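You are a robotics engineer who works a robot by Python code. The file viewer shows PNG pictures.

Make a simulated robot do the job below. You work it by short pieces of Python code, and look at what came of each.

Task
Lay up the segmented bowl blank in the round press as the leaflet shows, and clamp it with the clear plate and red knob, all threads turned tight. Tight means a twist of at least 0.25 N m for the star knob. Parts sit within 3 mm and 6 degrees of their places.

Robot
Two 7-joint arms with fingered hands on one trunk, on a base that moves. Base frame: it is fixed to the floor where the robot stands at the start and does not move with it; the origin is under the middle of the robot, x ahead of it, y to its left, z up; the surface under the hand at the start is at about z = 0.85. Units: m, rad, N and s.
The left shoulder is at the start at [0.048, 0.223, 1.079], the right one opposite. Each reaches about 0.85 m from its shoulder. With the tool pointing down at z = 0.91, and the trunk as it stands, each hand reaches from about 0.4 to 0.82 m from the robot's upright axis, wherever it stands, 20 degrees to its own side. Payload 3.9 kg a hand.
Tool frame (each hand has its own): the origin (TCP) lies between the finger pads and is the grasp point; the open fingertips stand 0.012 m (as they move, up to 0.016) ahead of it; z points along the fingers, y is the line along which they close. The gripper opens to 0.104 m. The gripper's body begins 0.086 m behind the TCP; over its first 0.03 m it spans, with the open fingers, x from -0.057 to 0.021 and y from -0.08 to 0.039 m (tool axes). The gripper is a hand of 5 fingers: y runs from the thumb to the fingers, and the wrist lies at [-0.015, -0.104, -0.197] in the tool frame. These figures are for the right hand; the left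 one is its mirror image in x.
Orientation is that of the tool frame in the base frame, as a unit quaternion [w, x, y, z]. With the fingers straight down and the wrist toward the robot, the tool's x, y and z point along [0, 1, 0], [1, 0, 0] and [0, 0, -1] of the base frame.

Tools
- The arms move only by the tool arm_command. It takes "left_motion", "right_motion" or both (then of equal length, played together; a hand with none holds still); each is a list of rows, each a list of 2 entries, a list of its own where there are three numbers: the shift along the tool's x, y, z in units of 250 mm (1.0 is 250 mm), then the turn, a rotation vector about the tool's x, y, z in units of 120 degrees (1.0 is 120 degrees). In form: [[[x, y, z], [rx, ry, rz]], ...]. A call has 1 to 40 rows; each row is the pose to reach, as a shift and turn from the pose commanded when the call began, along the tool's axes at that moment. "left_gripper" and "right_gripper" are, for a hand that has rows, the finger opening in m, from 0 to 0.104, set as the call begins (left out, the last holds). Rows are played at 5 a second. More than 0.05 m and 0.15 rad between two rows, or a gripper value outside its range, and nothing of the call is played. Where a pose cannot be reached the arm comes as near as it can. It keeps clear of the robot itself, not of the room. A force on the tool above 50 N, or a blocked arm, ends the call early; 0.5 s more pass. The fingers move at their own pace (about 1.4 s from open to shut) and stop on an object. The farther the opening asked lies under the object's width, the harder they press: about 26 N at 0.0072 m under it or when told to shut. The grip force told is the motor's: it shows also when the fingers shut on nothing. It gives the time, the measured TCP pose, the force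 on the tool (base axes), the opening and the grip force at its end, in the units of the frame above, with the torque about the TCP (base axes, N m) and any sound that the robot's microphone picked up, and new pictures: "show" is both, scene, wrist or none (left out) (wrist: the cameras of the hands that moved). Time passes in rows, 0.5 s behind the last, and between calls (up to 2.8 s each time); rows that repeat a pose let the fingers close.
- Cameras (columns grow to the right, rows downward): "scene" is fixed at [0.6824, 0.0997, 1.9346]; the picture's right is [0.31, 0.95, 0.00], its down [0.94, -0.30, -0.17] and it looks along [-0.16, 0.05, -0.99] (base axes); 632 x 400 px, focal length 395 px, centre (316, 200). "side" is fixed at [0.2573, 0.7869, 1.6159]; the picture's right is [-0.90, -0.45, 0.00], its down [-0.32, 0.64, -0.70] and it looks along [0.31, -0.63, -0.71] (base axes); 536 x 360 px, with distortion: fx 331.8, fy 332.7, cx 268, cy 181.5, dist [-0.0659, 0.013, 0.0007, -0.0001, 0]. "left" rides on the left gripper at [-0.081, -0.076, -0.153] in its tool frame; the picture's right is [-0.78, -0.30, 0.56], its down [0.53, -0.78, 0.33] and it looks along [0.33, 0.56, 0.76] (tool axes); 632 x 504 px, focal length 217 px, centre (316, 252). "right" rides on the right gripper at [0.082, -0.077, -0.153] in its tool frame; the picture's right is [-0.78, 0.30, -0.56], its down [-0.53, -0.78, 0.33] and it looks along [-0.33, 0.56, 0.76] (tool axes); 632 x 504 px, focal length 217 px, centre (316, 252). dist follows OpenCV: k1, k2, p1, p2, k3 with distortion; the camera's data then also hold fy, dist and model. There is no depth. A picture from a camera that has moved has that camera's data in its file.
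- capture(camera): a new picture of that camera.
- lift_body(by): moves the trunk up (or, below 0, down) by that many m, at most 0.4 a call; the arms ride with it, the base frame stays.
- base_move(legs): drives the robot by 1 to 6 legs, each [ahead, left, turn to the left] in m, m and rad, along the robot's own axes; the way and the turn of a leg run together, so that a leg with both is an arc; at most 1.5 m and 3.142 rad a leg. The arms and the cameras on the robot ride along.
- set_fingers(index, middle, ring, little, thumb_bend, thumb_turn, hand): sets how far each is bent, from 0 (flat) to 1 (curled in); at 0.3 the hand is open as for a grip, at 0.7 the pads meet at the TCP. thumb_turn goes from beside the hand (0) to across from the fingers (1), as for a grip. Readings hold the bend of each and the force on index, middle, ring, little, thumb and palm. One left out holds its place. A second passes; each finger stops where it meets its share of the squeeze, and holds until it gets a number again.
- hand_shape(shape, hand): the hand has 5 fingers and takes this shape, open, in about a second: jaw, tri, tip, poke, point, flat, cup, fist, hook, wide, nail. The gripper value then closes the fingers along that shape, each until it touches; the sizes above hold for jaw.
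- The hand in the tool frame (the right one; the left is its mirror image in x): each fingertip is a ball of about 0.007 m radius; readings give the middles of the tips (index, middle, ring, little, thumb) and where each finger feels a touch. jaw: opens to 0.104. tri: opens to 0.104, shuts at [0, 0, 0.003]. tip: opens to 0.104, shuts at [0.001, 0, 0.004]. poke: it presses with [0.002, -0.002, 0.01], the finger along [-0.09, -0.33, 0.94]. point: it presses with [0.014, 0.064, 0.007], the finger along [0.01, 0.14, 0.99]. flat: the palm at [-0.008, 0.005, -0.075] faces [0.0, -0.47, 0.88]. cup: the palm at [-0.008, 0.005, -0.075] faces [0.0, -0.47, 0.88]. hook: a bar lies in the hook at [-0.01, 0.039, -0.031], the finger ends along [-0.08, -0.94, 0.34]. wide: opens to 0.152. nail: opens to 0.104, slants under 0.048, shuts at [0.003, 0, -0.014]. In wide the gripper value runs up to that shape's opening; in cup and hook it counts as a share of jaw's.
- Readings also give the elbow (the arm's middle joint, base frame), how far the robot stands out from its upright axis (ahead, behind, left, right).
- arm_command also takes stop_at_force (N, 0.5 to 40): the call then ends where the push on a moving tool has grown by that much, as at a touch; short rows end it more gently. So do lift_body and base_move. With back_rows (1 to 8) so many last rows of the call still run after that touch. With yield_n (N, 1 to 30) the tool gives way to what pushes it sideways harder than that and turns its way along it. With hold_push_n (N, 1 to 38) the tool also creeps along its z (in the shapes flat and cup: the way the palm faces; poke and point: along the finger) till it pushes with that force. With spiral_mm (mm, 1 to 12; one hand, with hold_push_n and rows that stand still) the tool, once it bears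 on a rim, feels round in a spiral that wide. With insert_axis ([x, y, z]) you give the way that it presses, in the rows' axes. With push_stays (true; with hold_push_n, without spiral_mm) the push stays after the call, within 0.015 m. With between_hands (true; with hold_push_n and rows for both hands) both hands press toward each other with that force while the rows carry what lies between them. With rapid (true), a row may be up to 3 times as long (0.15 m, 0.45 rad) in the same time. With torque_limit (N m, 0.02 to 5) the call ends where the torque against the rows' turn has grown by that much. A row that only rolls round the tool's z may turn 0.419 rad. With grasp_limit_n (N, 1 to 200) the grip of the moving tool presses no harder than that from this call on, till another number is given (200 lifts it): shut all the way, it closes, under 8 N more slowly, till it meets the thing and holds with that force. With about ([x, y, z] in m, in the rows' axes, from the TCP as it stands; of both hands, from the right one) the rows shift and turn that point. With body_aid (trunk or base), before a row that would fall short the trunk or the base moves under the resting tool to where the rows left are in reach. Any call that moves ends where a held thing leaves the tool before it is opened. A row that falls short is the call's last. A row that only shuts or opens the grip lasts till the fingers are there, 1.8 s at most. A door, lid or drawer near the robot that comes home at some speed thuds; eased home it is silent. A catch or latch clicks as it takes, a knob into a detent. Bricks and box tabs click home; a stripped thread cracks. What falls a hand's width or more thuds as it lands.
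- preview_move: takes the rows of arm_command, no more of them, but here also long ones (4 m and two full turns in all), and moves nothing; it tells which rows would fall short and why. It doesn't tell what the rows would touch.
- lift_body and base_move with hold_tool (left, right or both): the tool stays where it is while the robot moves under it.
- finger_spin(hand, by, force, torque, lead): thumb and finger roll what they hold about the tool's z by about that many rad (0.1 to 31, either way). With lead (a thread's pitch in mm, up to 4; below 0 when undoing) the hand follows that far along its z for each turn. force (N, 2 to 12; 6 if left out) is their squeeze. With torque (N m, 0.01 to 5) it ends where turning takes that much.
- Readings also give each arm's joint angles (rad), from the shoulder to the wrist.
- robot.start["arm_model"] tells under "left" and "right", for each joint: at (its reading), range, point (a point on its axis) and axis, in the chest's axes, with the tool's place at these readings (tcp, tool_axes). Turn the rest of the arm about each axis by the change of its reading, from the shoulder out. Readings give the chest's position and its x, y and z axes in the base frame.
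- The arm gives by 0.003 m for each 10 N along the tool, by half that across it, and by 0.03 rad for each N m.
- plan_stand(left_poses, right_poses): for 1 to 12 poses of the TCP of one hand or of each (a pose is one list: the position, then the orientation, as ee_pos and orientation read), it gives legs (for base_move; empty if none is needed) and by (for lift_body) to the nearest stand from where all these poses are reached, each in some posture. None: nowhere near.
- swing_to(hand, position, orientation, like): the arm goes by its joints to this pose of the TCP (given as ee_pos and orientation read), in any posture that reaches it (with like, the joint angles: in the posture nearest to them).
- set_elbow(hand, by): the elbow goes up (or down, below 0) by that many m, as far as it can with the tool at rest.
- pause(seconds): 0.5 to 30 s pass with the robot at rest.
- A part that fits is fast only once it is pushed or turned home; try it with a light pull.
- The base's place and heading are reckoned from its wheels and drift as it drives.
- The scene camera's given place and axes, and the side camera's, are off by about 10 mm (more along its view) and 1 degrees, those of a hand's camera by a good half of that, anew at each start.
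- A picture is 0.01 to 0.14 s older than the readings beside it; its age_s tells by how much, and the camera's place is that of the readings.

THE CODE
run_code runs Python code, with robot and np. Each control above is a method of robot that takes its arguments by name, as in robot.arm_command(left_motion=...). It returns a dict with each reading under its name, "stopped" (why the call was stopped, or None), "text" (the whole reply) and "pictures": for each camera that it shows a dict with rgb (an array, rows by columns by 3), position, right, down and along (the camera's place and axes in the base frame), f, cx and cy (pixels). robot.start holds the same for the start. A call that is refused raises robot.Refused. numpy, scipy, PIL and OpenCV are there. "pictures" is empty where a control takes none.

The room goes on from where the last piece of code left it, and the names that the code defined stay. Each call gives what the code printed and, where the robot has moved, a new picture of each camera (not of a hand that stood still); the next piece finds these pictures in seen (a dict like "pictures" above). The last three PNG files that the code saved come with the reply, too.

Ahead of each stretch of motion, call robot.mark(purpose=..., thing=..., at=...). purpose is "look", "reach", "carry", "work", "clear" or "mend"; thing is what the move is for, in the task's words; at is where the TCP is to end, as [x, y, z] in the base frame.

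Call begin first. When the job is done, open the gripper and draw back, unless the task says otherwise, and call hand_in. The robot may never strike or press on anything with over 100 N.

Request:
begin()

```text
The code runs in /workdir/runs/start0.
time_s: 0.0
left_ee_pos: [0.3906, 0.3106, 1.1939]
left_orientation: [0.001, 0.707, 0.707, 0.0]
left_ft_force: [-0.5, 0.2, 0.8]
left_moment: [-0.04, -0.03, 0.01]
left_grip_width: 0.1036
left_gripper_force: 0.0
left_shape: jaw
left_bend: [0.3, 0.3, 0.3, 0.3, 0.3, 0.97]
left_finger forces: [0.0, 0.1, 0.0, 0.0, 0.0, 0.0]
left_fingertips: [[-0.0061, 0.0576, 0.0028], [0.0115, 0.059, 0.0039], [0.0286, 0.0599, 0.0007], [0.0428, 0.0566, -0.0199], [0.0005, -0.059, 0.0025]]
left_joint angles: [2.157, 1.072, -0.969, 1.876, 1.613, -2.011, 0.785]
left_elbow: [0.1977, 0.5048, 1.1637]
right_ee_pos: [0.4561, -0.1333, 1.1509]
right_orientation: [0.0, 0.707, 0.707, -0.001]
right_ft_force: [0.0, 0.0, -0.2]
right_moment: [-0.02, 0.01, 0.0]
right_grip_width: 0.1038
right_gripper_force: 0.0
right_shape: jaw
right_bend: [0.3, 0.3, 0.3, 0.3, 0.3, 0.97]
right_finger forces: [0.0, 0.0, 0.1, 0.0, 0.0, 0.0]
right_fingertips: [[0.0062, 0.0582, 0.0024], [-0.0107, 0.0594, 0.0046], [-0.0272, 0.059, -0.0001], [-0.0427, 0.0571, -0.019], [-0.0006, -0.0592, 0.0015]]
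right_joint angles: [1.986, 0.583, -0.979, 1.845, 1.361, -2.011, 1.126]
right_elbow: [0.3162, -0.3915, 1.1684]
trunk travel left (down, up): [-0.2, 0.191]
robot x, y, heading: [-0.0029, 0.0024, 0.002]
stands out: [0.532, 0.415, 0.581, 0.465]
chest position: [0.0094, 0.0024, 1.0842]
chest axes: [[0.9912, -0.0001, -0.1326], [0.0, 1.0, -0.0008], [0.1326, 0.0008, 0.9912]]
at 0 s; pictures: scene, right, left, side
```

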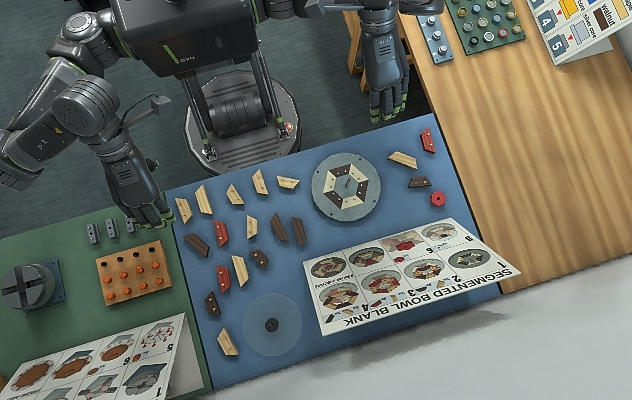

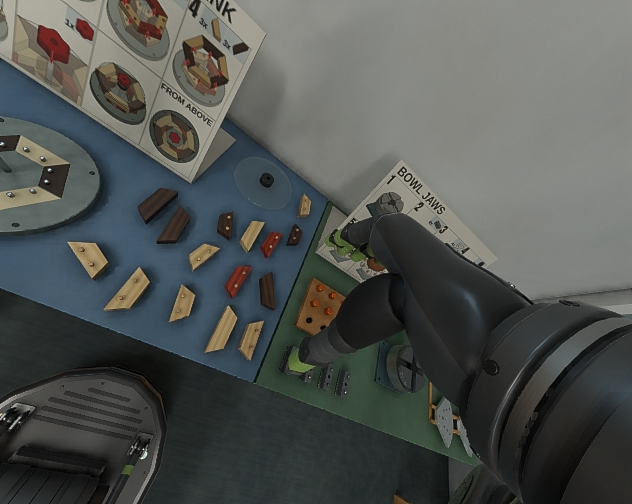

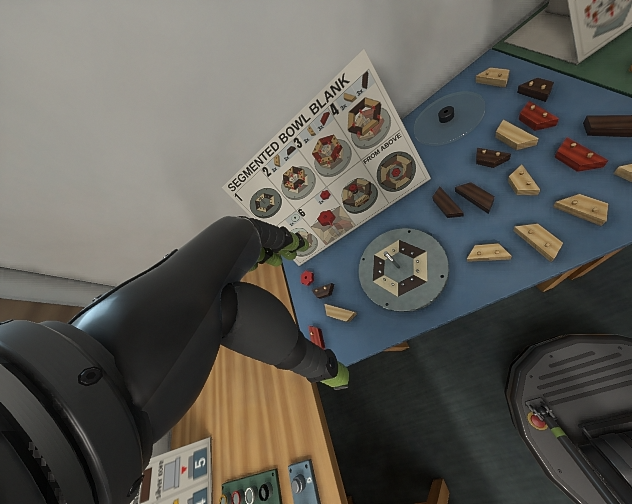

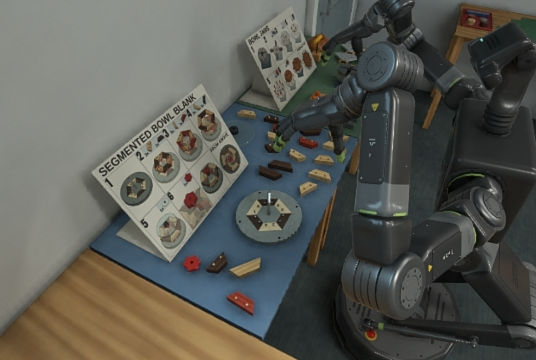

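```python
import numpy as np, cv2
from PIL import Image
print(robot.start.keys())
P=robot.start['pictures']
for k,v in P.items():
    print(k,{a:(b if a!='rgb' else b.shape) for a,b in v.items()})
def up(rgb,box,s,name,rot=0):
    im=Image.fromarray(rgb).crop(box)
    im=im.resize((im.width*s,im.height*s),Image.BICUBIC)
    if rot: im=im.rotate(rot,expand=True,resample=Image.BICUBIC)
    im.save(name)
up(P['scene']['rgb'],(295,205,530,345),6,'a.png',180)
up(P['left']['rgb'],(215,40,440,275),5,'b.png')
up(P['side']['rgb'],(85,75,260,270),6,'c.png')
print(robot.start['arm_model'])
```

```text
dict_keys(['stopped', 'text', 'time_s', 'left_ee_pos', 'left_orientation', 'left_ft_force', 'left_moment', 'left_grip_width', 'left_gripper_force', 'left_shape', 'left_bend', 'left_finger forces', 'left_fingertips', 'left_joint angles', 'left_elbow', 'right_ee_pos', 'right_orientation', 'right_ft_force', 'right_moment', 'right_grip_width', 'right_gripper_force', 'right_shape', 'right_bend', 'right_finger forces', 'right_fingertips', 'right_joint angles', 'right_elbow', 'trunk travel left (down, up)', 'robot x, y, heading', 'stands out', 'chest position', 'chest axes', 'pictures', 'arm_model'])
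scene {'position': array([0.6824, 0.0997, 1.9346]), 'right': array([0.308 , 0.9514, 0.    ]), 'down': array([ 0.9381, -0.3037, -0.1669]), 'along': array([-0.1587,  0.0514, -0.986 ]), 'f': 395.2, 'cx': 316.0, 'cy': 200.0, 'age_s': 0.107, 'rgb': (400, 632, 3)}
right {'position': array([ 0.3793, -0.0513,  1.3046]), 'right': array([ 0.2962, -0.7759,  0.557 ]), 'down': array([-0.7773, -0.5347, -0.3315]), 'along': array([ 0.555 , -0.3348, -0.7615]), 'f': 217.0, 'cx': 316.0, 'cy': 252.0, 'age_s': 0.098, 'rgb': (504, 632, 3)}
left {'position': array([0.3135, 0.2295, 1.3458]), 'right': array([-0.2978, -0.7763, -0.5557]), 'down': array([-0.7767,  0.5355, -0.3318]), 'along': array([ 0.5551,  0.3327, -0.7624]), 'f': 217.0, 'cx': 316.0, 'cy': 252.0, 'age_s': 0.113, 'rgb': (504, 632, 3)}
side {'position': array([0.2573, 0.7869, 1.6159]), 'right': array([-0.8952, -0.4457,  0.    ]), 'down': array([-0.3174,  0.6375, -0.7021]), 'along': array([ 0.3129, -0.6285, -0.7121]), 'f': 331.8, 'cx': 268.0, 'cy': 181.5, 'fy': 332.7, 'dist': array([-0.0659,  0.013 ,  0.0007, -0.0001,  0.    ]), 'model': 'radial', 'age_s': 0.11, 'rgb': (360, 536, 3)}
{'left': {'at': [2.1567, 1.0725, -0.96901, 1.87553, 1.61286, -2.01044, 0.78505], 'range': [[-1.15192, 2.96706], [-0.40143, 2.56563], [-2.56563, 2.56563], [0.03491, 2.51327], [-2.86234, 2.86234], [-2.00713, 2.00713], [-3.00197, 3.00197]], 'point': [[0.0385, 0.1526, 0.0006], [0.0385, 0.2222, 0.0007], [0.0776, 0.3085, 0.0268], [0.1746, 0.502, 0.1051], [0.1991, 0.4544, 0.1882], [0.2313, 0.3228, 0.3429], [0.2699, 0.3229, 0.3038]], 'axis': [[0.0001, -1.0, -0.0008], [-0.5541, -0.0007, 0.8325], [-0.3978, -0.8782, -0.2655], [0.8707, -0.2701, -0.411], [-0.1566, 0.64, -0.7523], [-0.5024, -0.7074, -0.4972], [-0.7029, -0.0008, 0.7113]], 'slides': [False, False, False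, False, False, False, False], 'tcp': [0.3611, 0.308, 0.1613], 'tool_axes': [[-0.0006, 1.0, 0.0006], [0.9911, 0.0005, 0.1332], [0.1332, 0.0007, -0.9911]]}, 'right': {'at': [1.98531, 0.58329, -0.97983, 1.84534, 1.36153, -2.01044, 1.12539], 'range': [[-1.15192, 2.96706], [-0.40143, 2.56563], [-2.56563, 2.56563], [0.03491, 2.51327], [-2.86234, 2.86234], [-2.00713, 2.00713], [-3.00197, 3.00197]], 'point': [[0.0386, -0.1544, 0.0004], [0.0386, -0.2239, 0.0003], [0.1136, -0.2781, 0.0334], [0.2926, -0.3906, 0.1245], [0.3063, -0.3185, 0.1907], [0.302, -0.1507, 0.3095], [0.3406, -0.1507, 0.2703]], 'axis': [[0.0001, -1.0, -0.0008], [0.404, 0.0008, -0.9148], [0.7636, -0.551, 0.3367], [-0.6161, -0.4657, 0.6352], [-0.021, 0.816, 0.5777], [0.6422, -0.4319, 0.6333], [0.7023, 0.0004, -0.7118]], 'slides': [False, False, False, False, False, False, False], 'tcp': [0.4316, -0.1356, 0.1278], 'tool_axes': [[0.0006, 1.0, 0.0012], [0.9912, -0.0007, 0.1325], [0.1325, 0.0011, -0.9912]]}}
at 0 s; pictures: a.png, b.png, c.png
```

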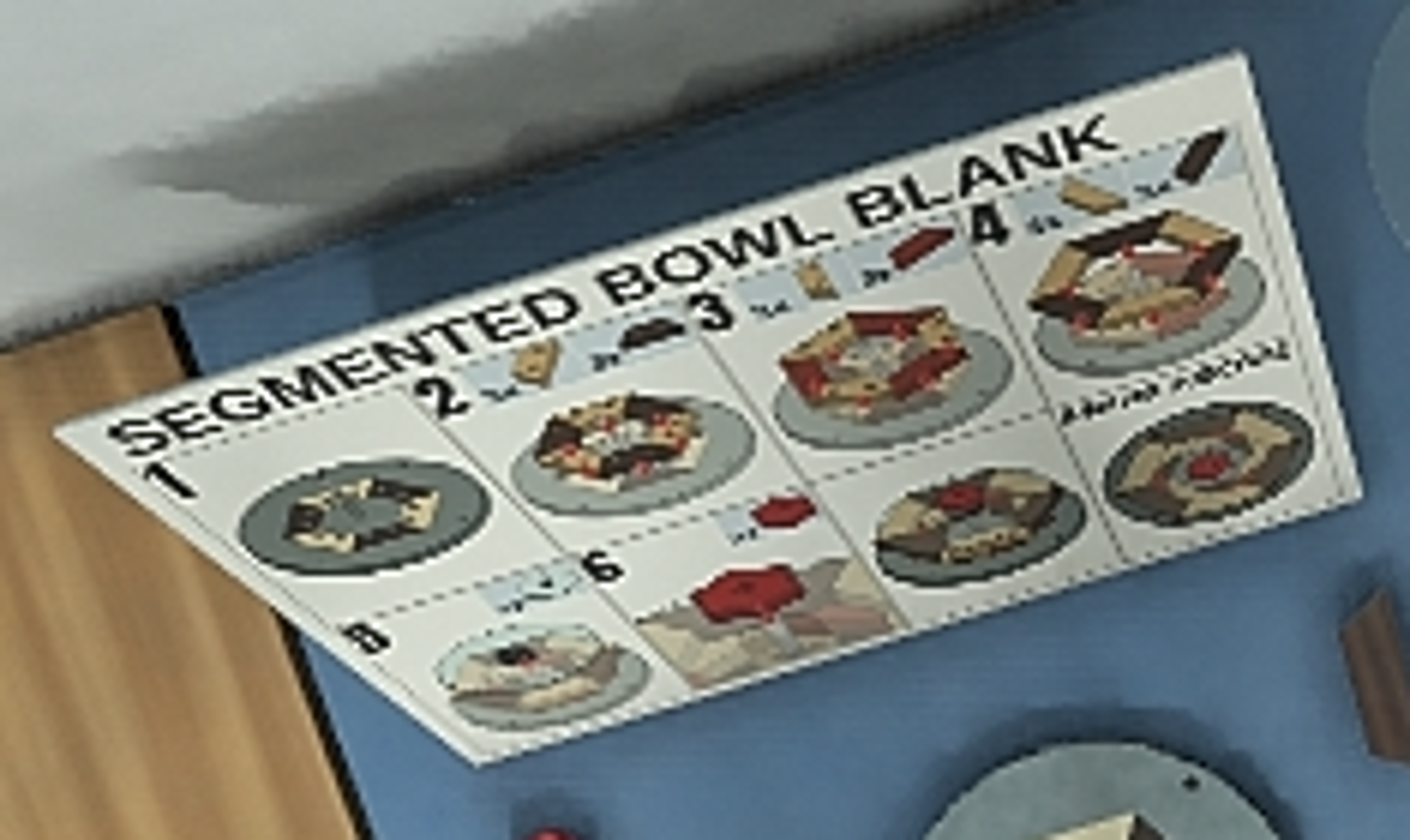

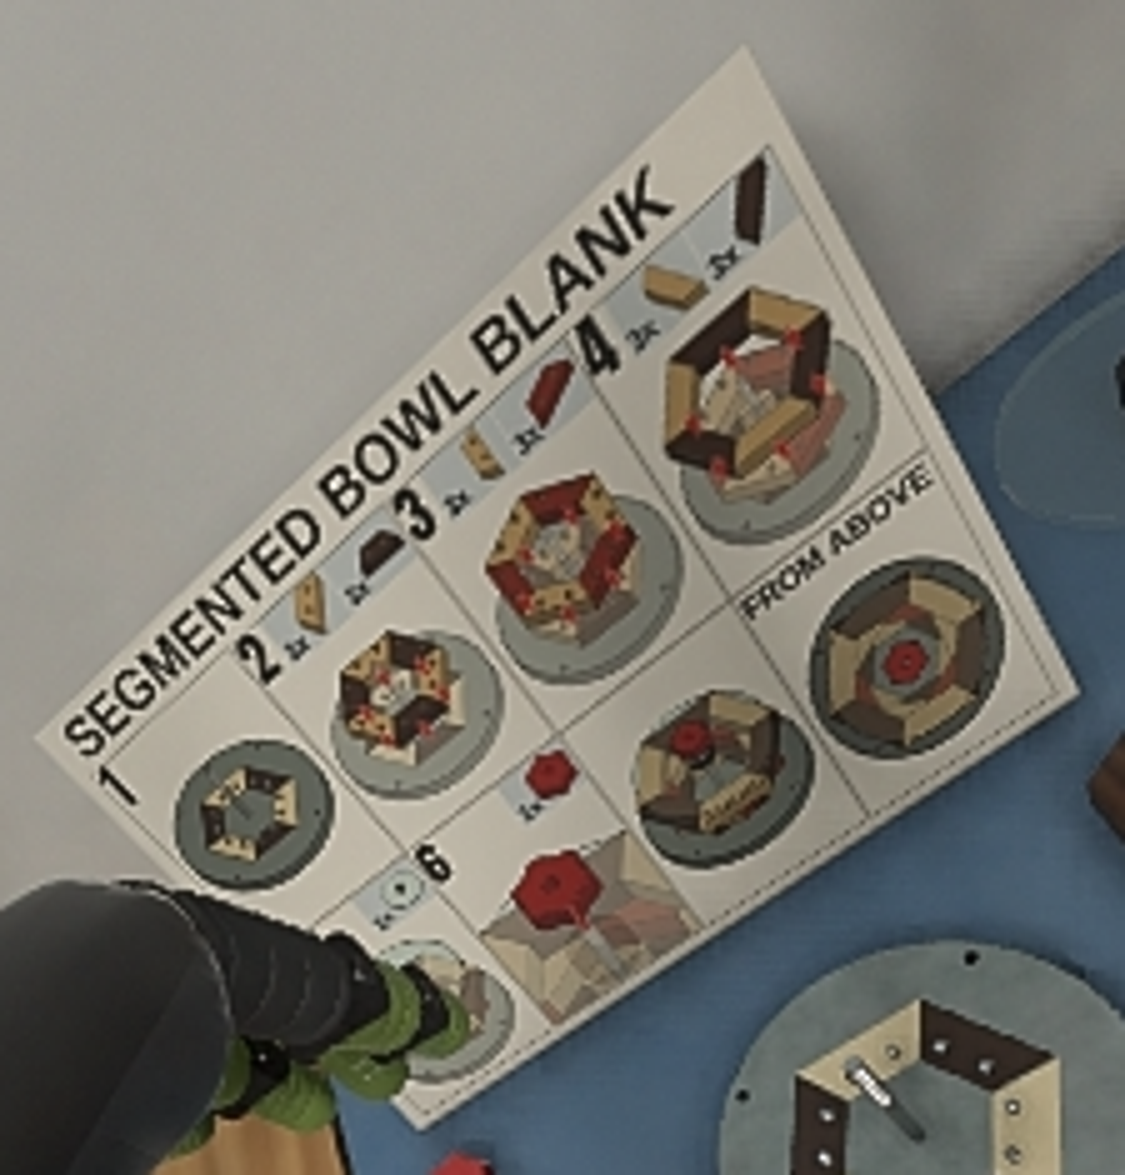

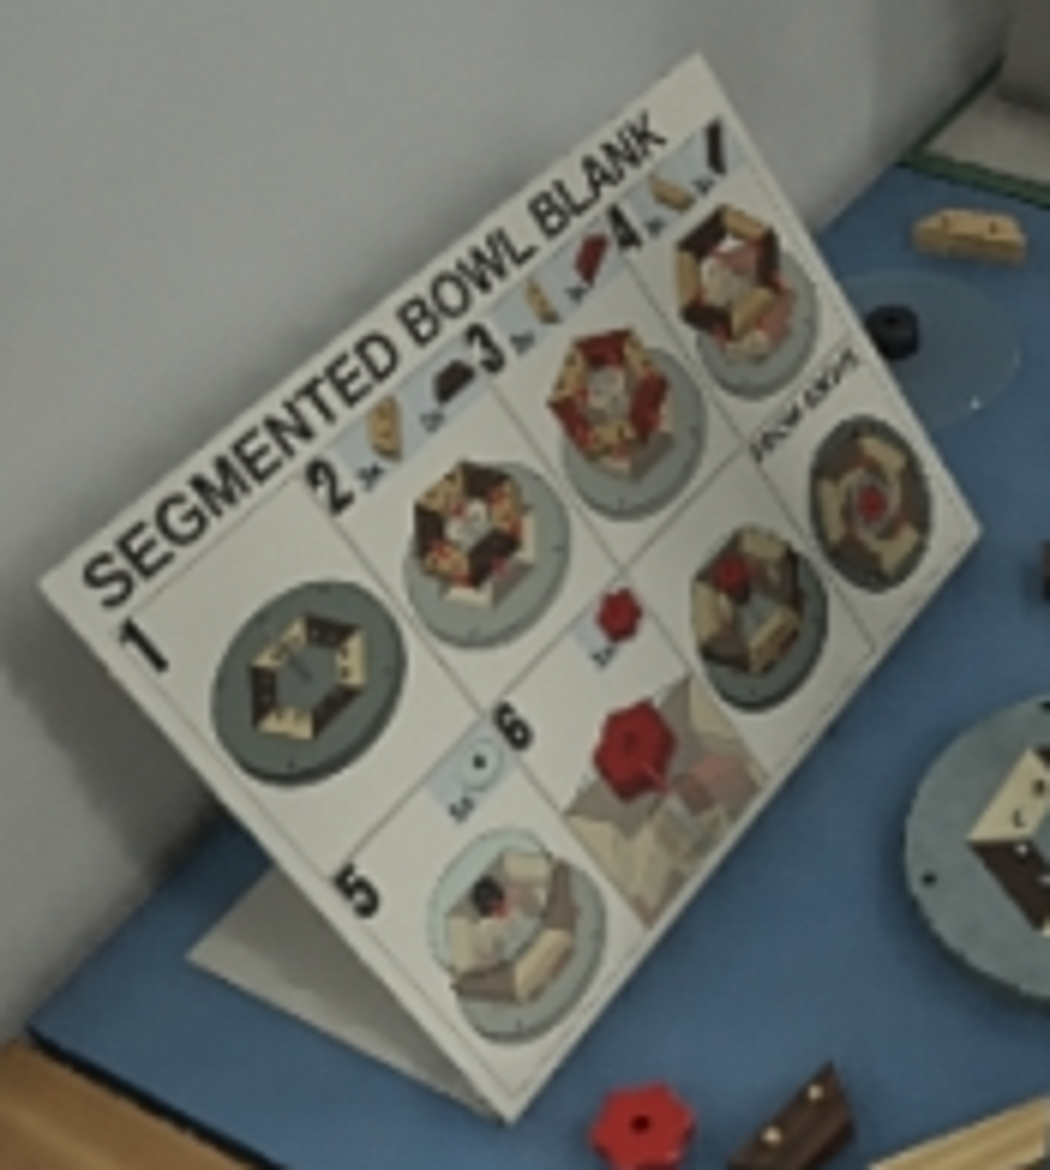

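```python
up(P['scene']['rgb'],(160,140,460,370),5,'a.png')
up(P['left']['rgb'],(290,50,632,350),4,'b.png')
up(P['right']['rgb'],(0,0,330,380),4,'c.png')
```

```text
at 0 s; pictures: a.png, b.png, c.png
```

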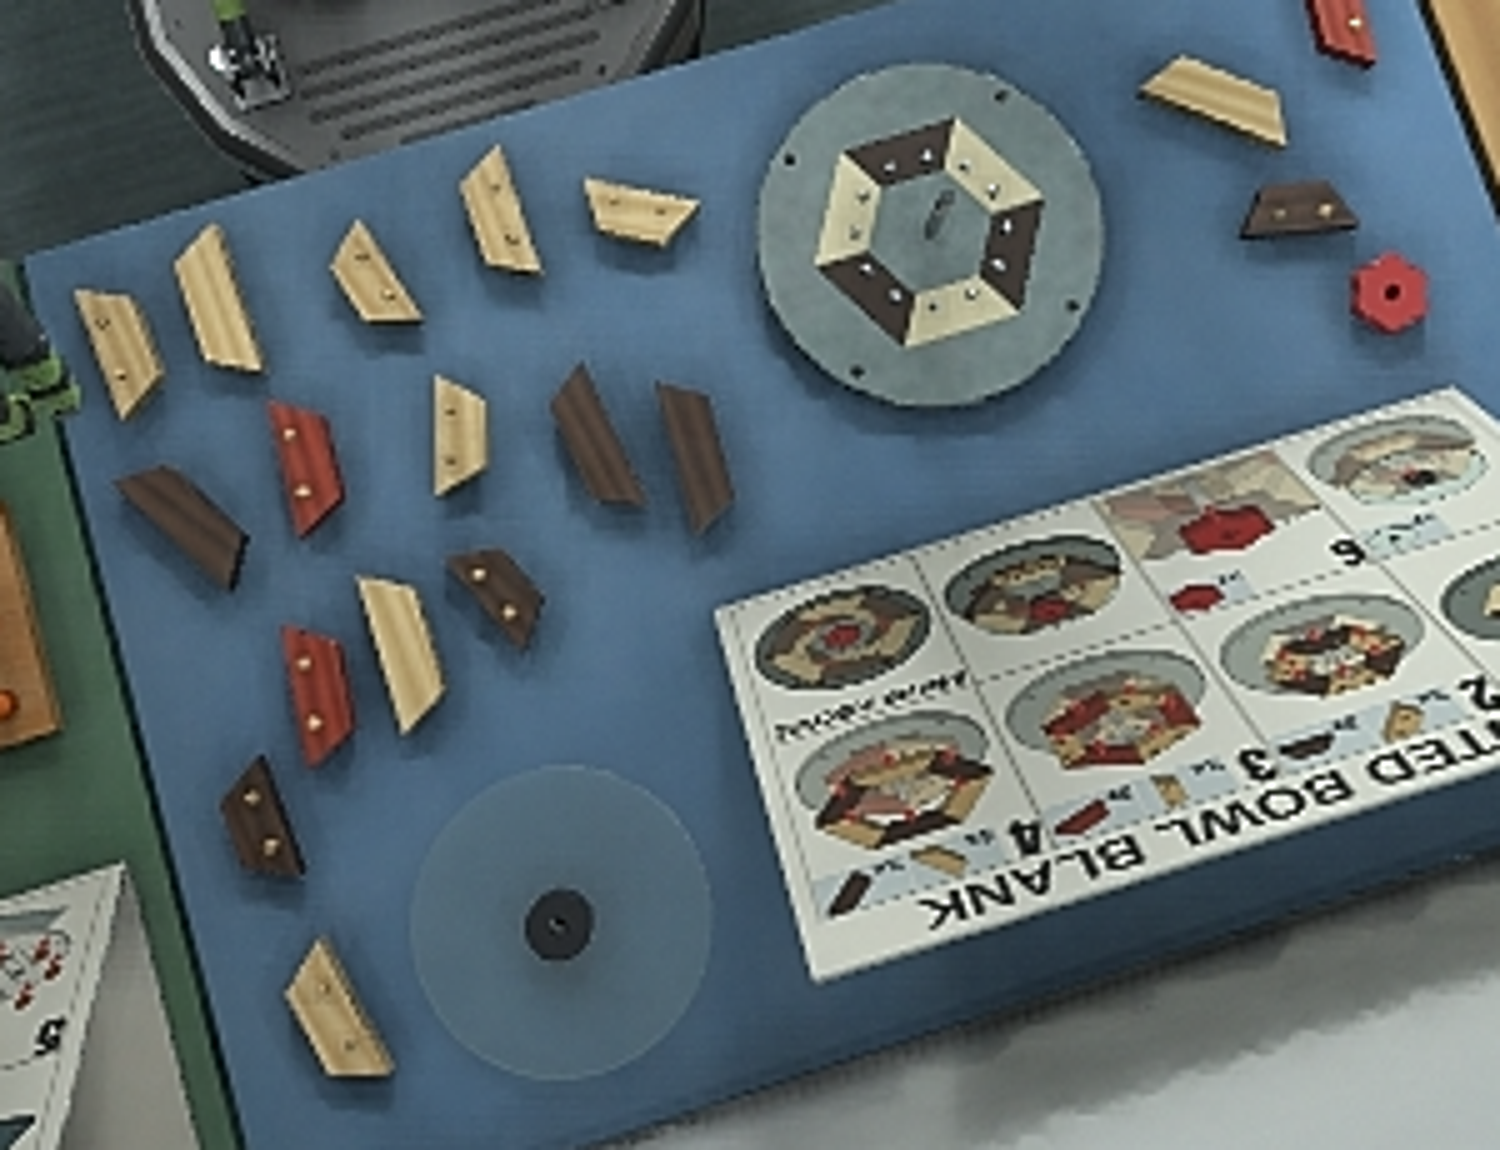

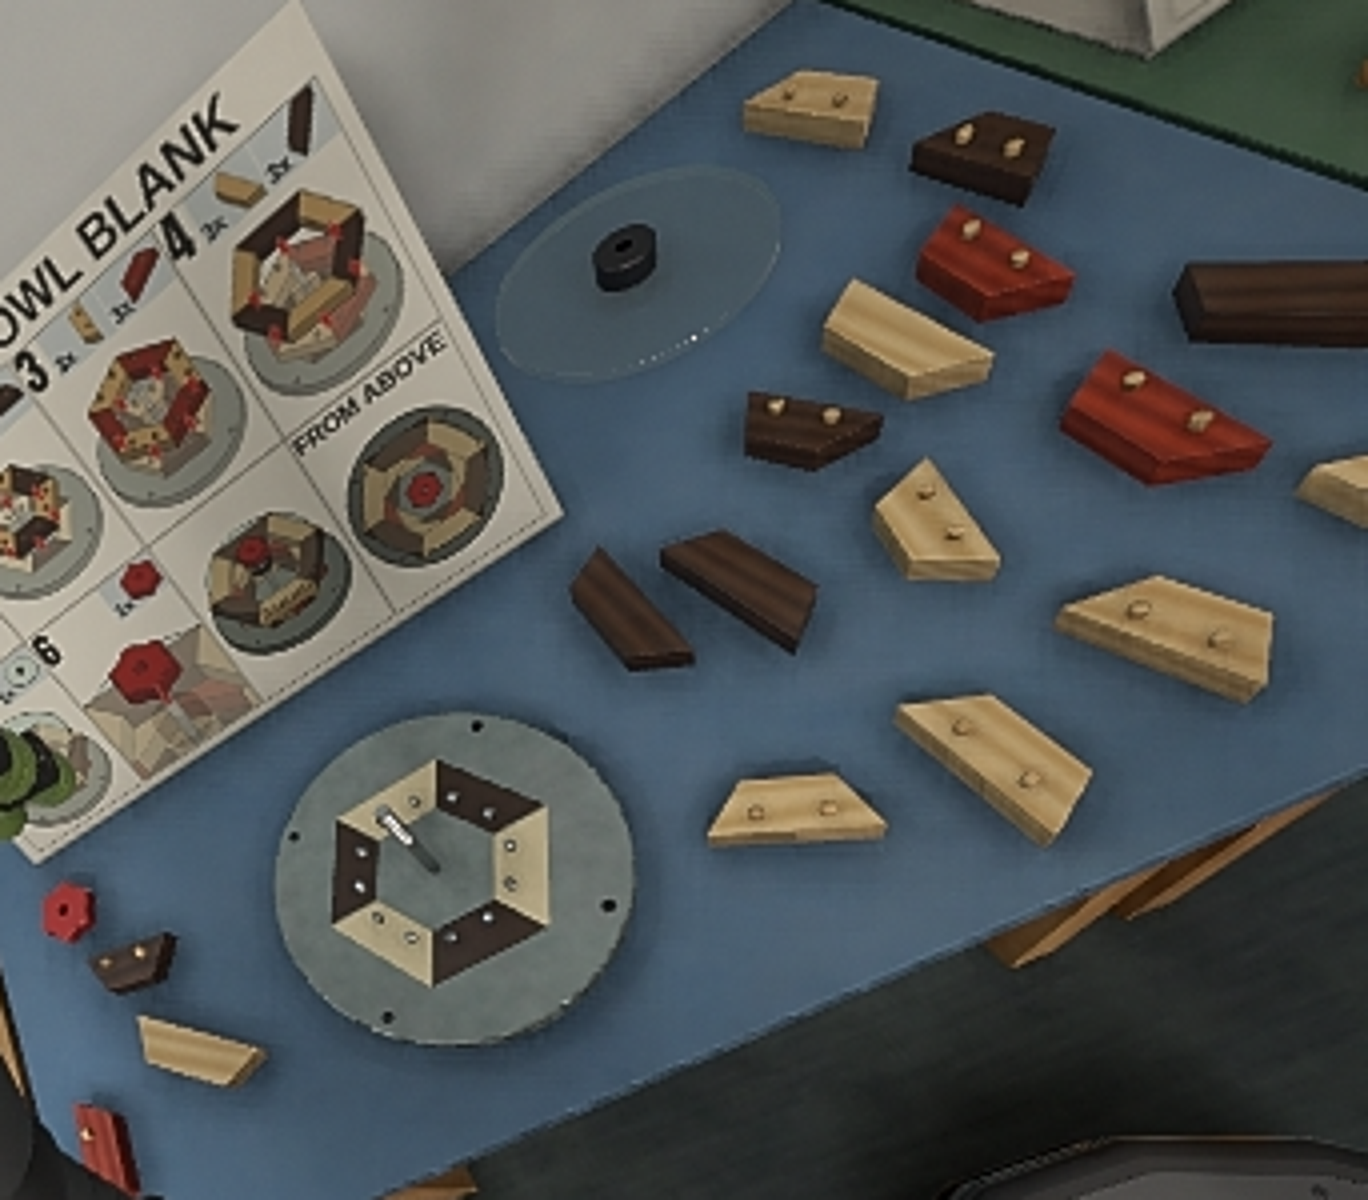

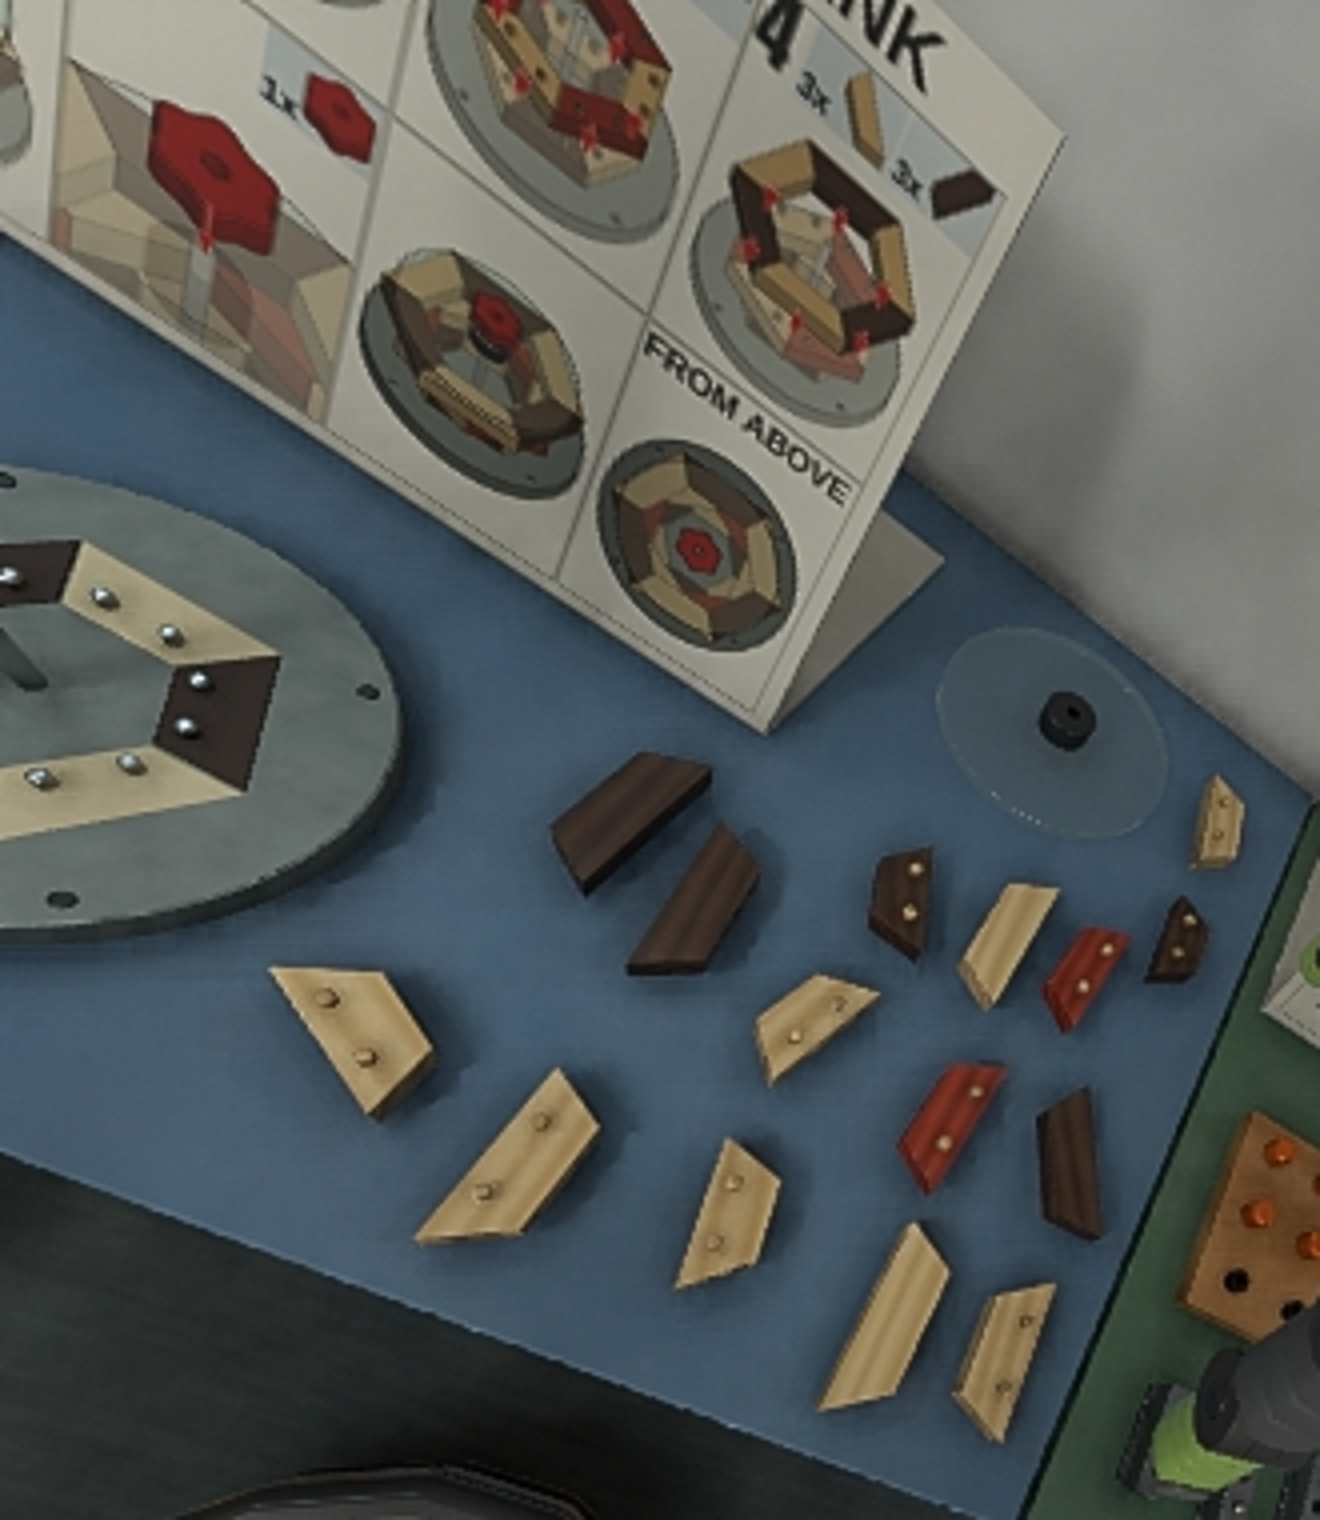

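```python
from scipy.spatial.transform import Rotation as Rot
from scipy.optimize import least_squares
np.set_printoptions(precision=4,suppress=True,linewidth=150)
def camR(c): return np.array([c['right'],c['down'],c['along']],float)
def proj(c,X):
    X=np.asarray(X,float); q=(X-c['position'])@camR(c).T
    x=q[...,0]/q[...,2]; y=q[...,1]/q[...,2]
    if 'dist' in c:
        k1,k2,p1,p2,k3=c['dist']; r2=x*x+y*y; k=1+k1*r2+k2*r2*r2+k3*r2**3
        x,y=x*k+2*p1*x*y+p2*(r2+2*x*x), y*k+p1*(r2+2*y*y)+2*p2*x*y
    return np.stack([c['f']*x+c['cx'],c.get('fy',c['f'])*y+c['cy']],-1)
def ray(c,uv):
    uv=np.asarray(uv,float)
    x=(uv[...,0]-c['cx'])/c['f']; y=(uv[...,1]-c['cy'])/c.get('fy',c['f'])
    if 'dist' in c:
        k1,k2,p1,p2,k3=c['dist']; x0,y0=x.copy(),y.copy()
        for i in range(10):
            r2=x*x+y*y; k=1+k1*r2+k2*r2*r2
            x=(x0-(2*p1*x*y+p2*(r2+2*x*x)))/k; y=(y0-(p1*(r2+2*y*y)+2*p2*x*y))/k
    return np.stack([x,y,np.ones_like(x)],-1)@camR(c)
def onz(c,uv,z):
    d=ray(c,uv); t=(z-c['position'][2])/d[...,2]
    return c['position']+d*t[...,None]
def ortho(c,x0,x1,y0,y1,z,res,interp=cv2.INTER_CUBIC):
    # picture: up = +x, left = +y
    xs=np.arange(x1,x0,-res); ys=np.arange(y1,y0,-res)
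    X=np.stack(np.broadcast_arrays(xs[:,None],ys[None,:],z),-1)
    uv=(proj(c,X)-0.5).astype(np.float32)
    return cv2.remap(c['rgb'],uv[...,0],uv[...,1],interp)
def sv(a,n): Image.fromarray(a).save(n)
for k,n in (('scene','a.png'),('left','b.png'),('right','c.png')):
    sv(ortho(P[k],0.35,0.95,-0.4,0.45,0.86,0.0006),n)
```

```text
at 0 s; pictures: a.png, b.png, c.png
```

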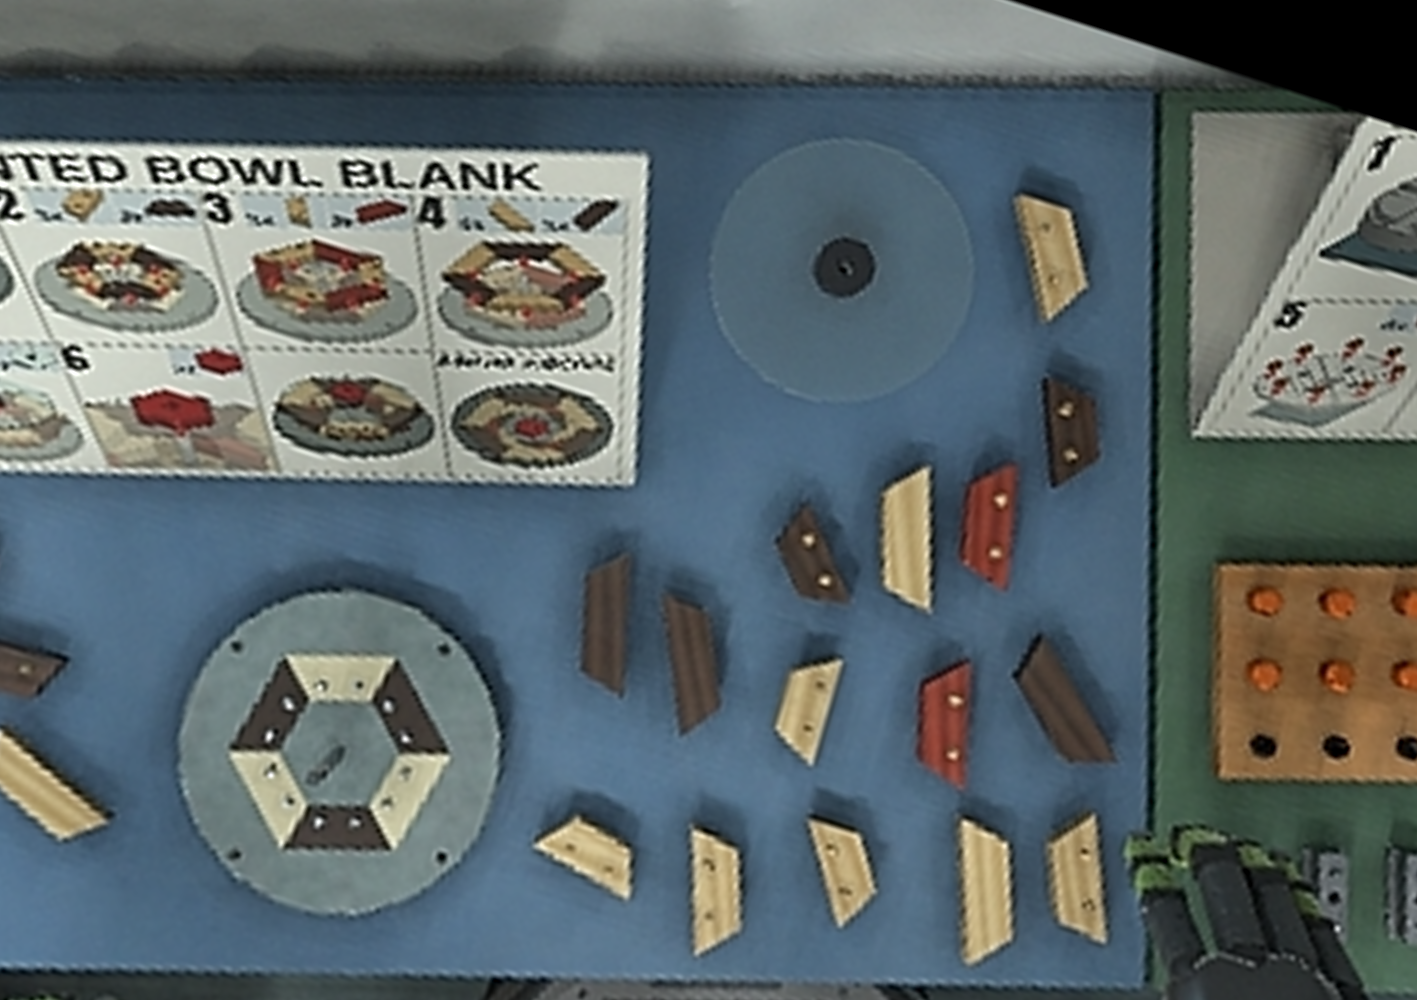

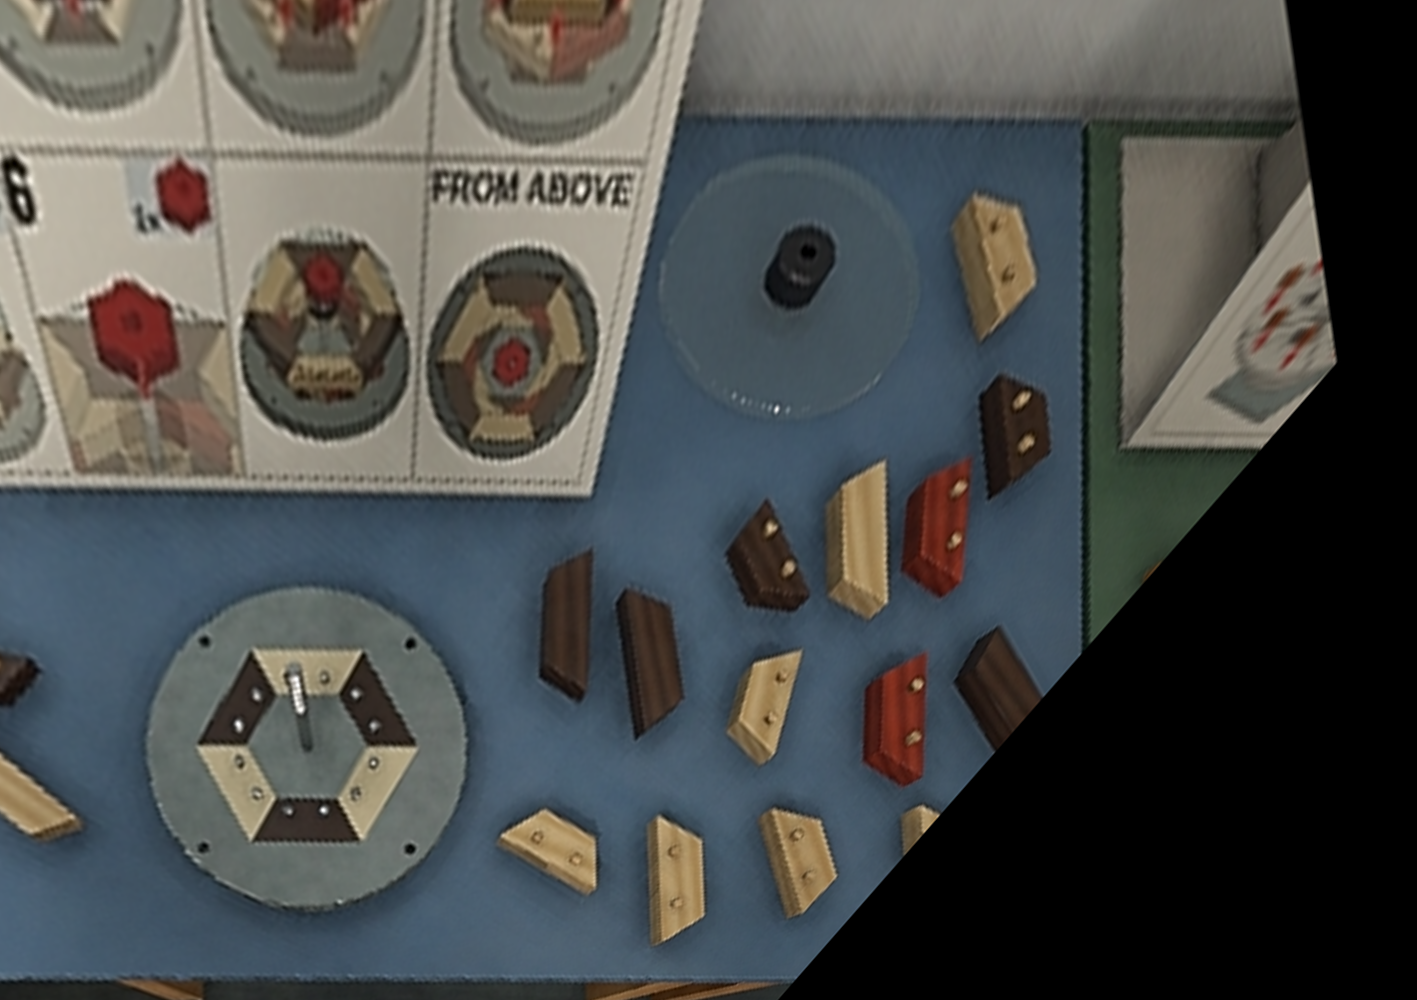

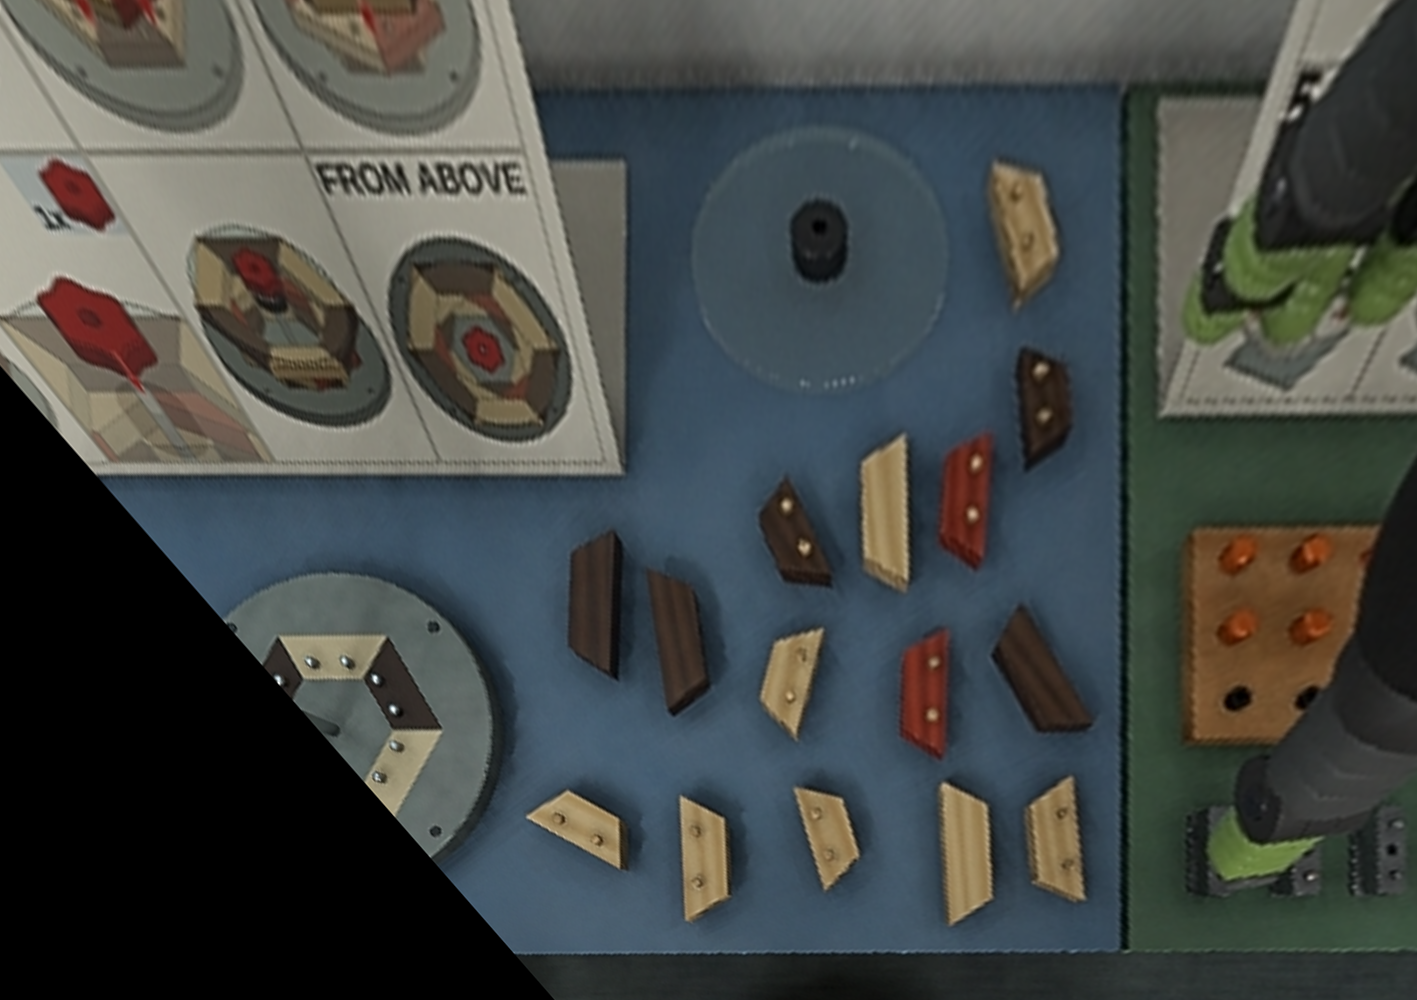

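```python
# leaflet corners TL,TR,BR,BL
LC={'left':[(215+35/5,40+738/5),(215+745/5,40+43/5),(215+1080/5,40+692/5),(215+418/5,40+1131/5)],
    'side':[(85+38/6,75+582/6),(85+697/6,75+52/6),(85+982/6,75+530/6),(85+512/6,75+1123/6)],
    'scene':[(530-52/6,345-428/6),(530-1242/6,345-50/6),(530-1362/6,345-495/6),(530-478/6,345-768/6)]}
W,H=1600,960
def rect(rgb,cs):
    M=cv2.getPerspectiveTransform(np.float32([(0,0),(W,0),(W,H),(0,H)]),np.float32(cs)-0.5)
    return cv2.warpPerspective(rgb,M,(W,H),flags=cv2.INTER_CUBIC|cv2.WARP_INVERSE_MAP)
for k,n in (('left','a.png'),('side','b.png')): sv(rect(P[k]['rgb'],LC[k]),n)
def tri(cs,uvs):
    A=np.zeros((3,3));b=np.zeros(3)
    for c,uv in zip(cs,uvs):
        d=ray(c,uv);d/=np.linalg.norm(d);M=np.eye(3)-np.outer(d,d);A+=M;b+=M@c['position']
    return np.linalg.solve(A,b)
LX=np.array([tri([P[k] for k in LC],[LC[k][i] for k in LC]) for i in range(4)]);print(LX)
sv(rect(P['right']['rgb'],proj(P['right'],LX+[0.012,0,0])),'c.png')
```

```text
[[0.8235 0.5012 1.1179]
 [0.823  0.0789 1.1154]
 [0.6668 0.0815 0.8613]
 [0.6679 0.5    0.8667]]
at 0 s; pictures: a.png, b.png, c.png
```

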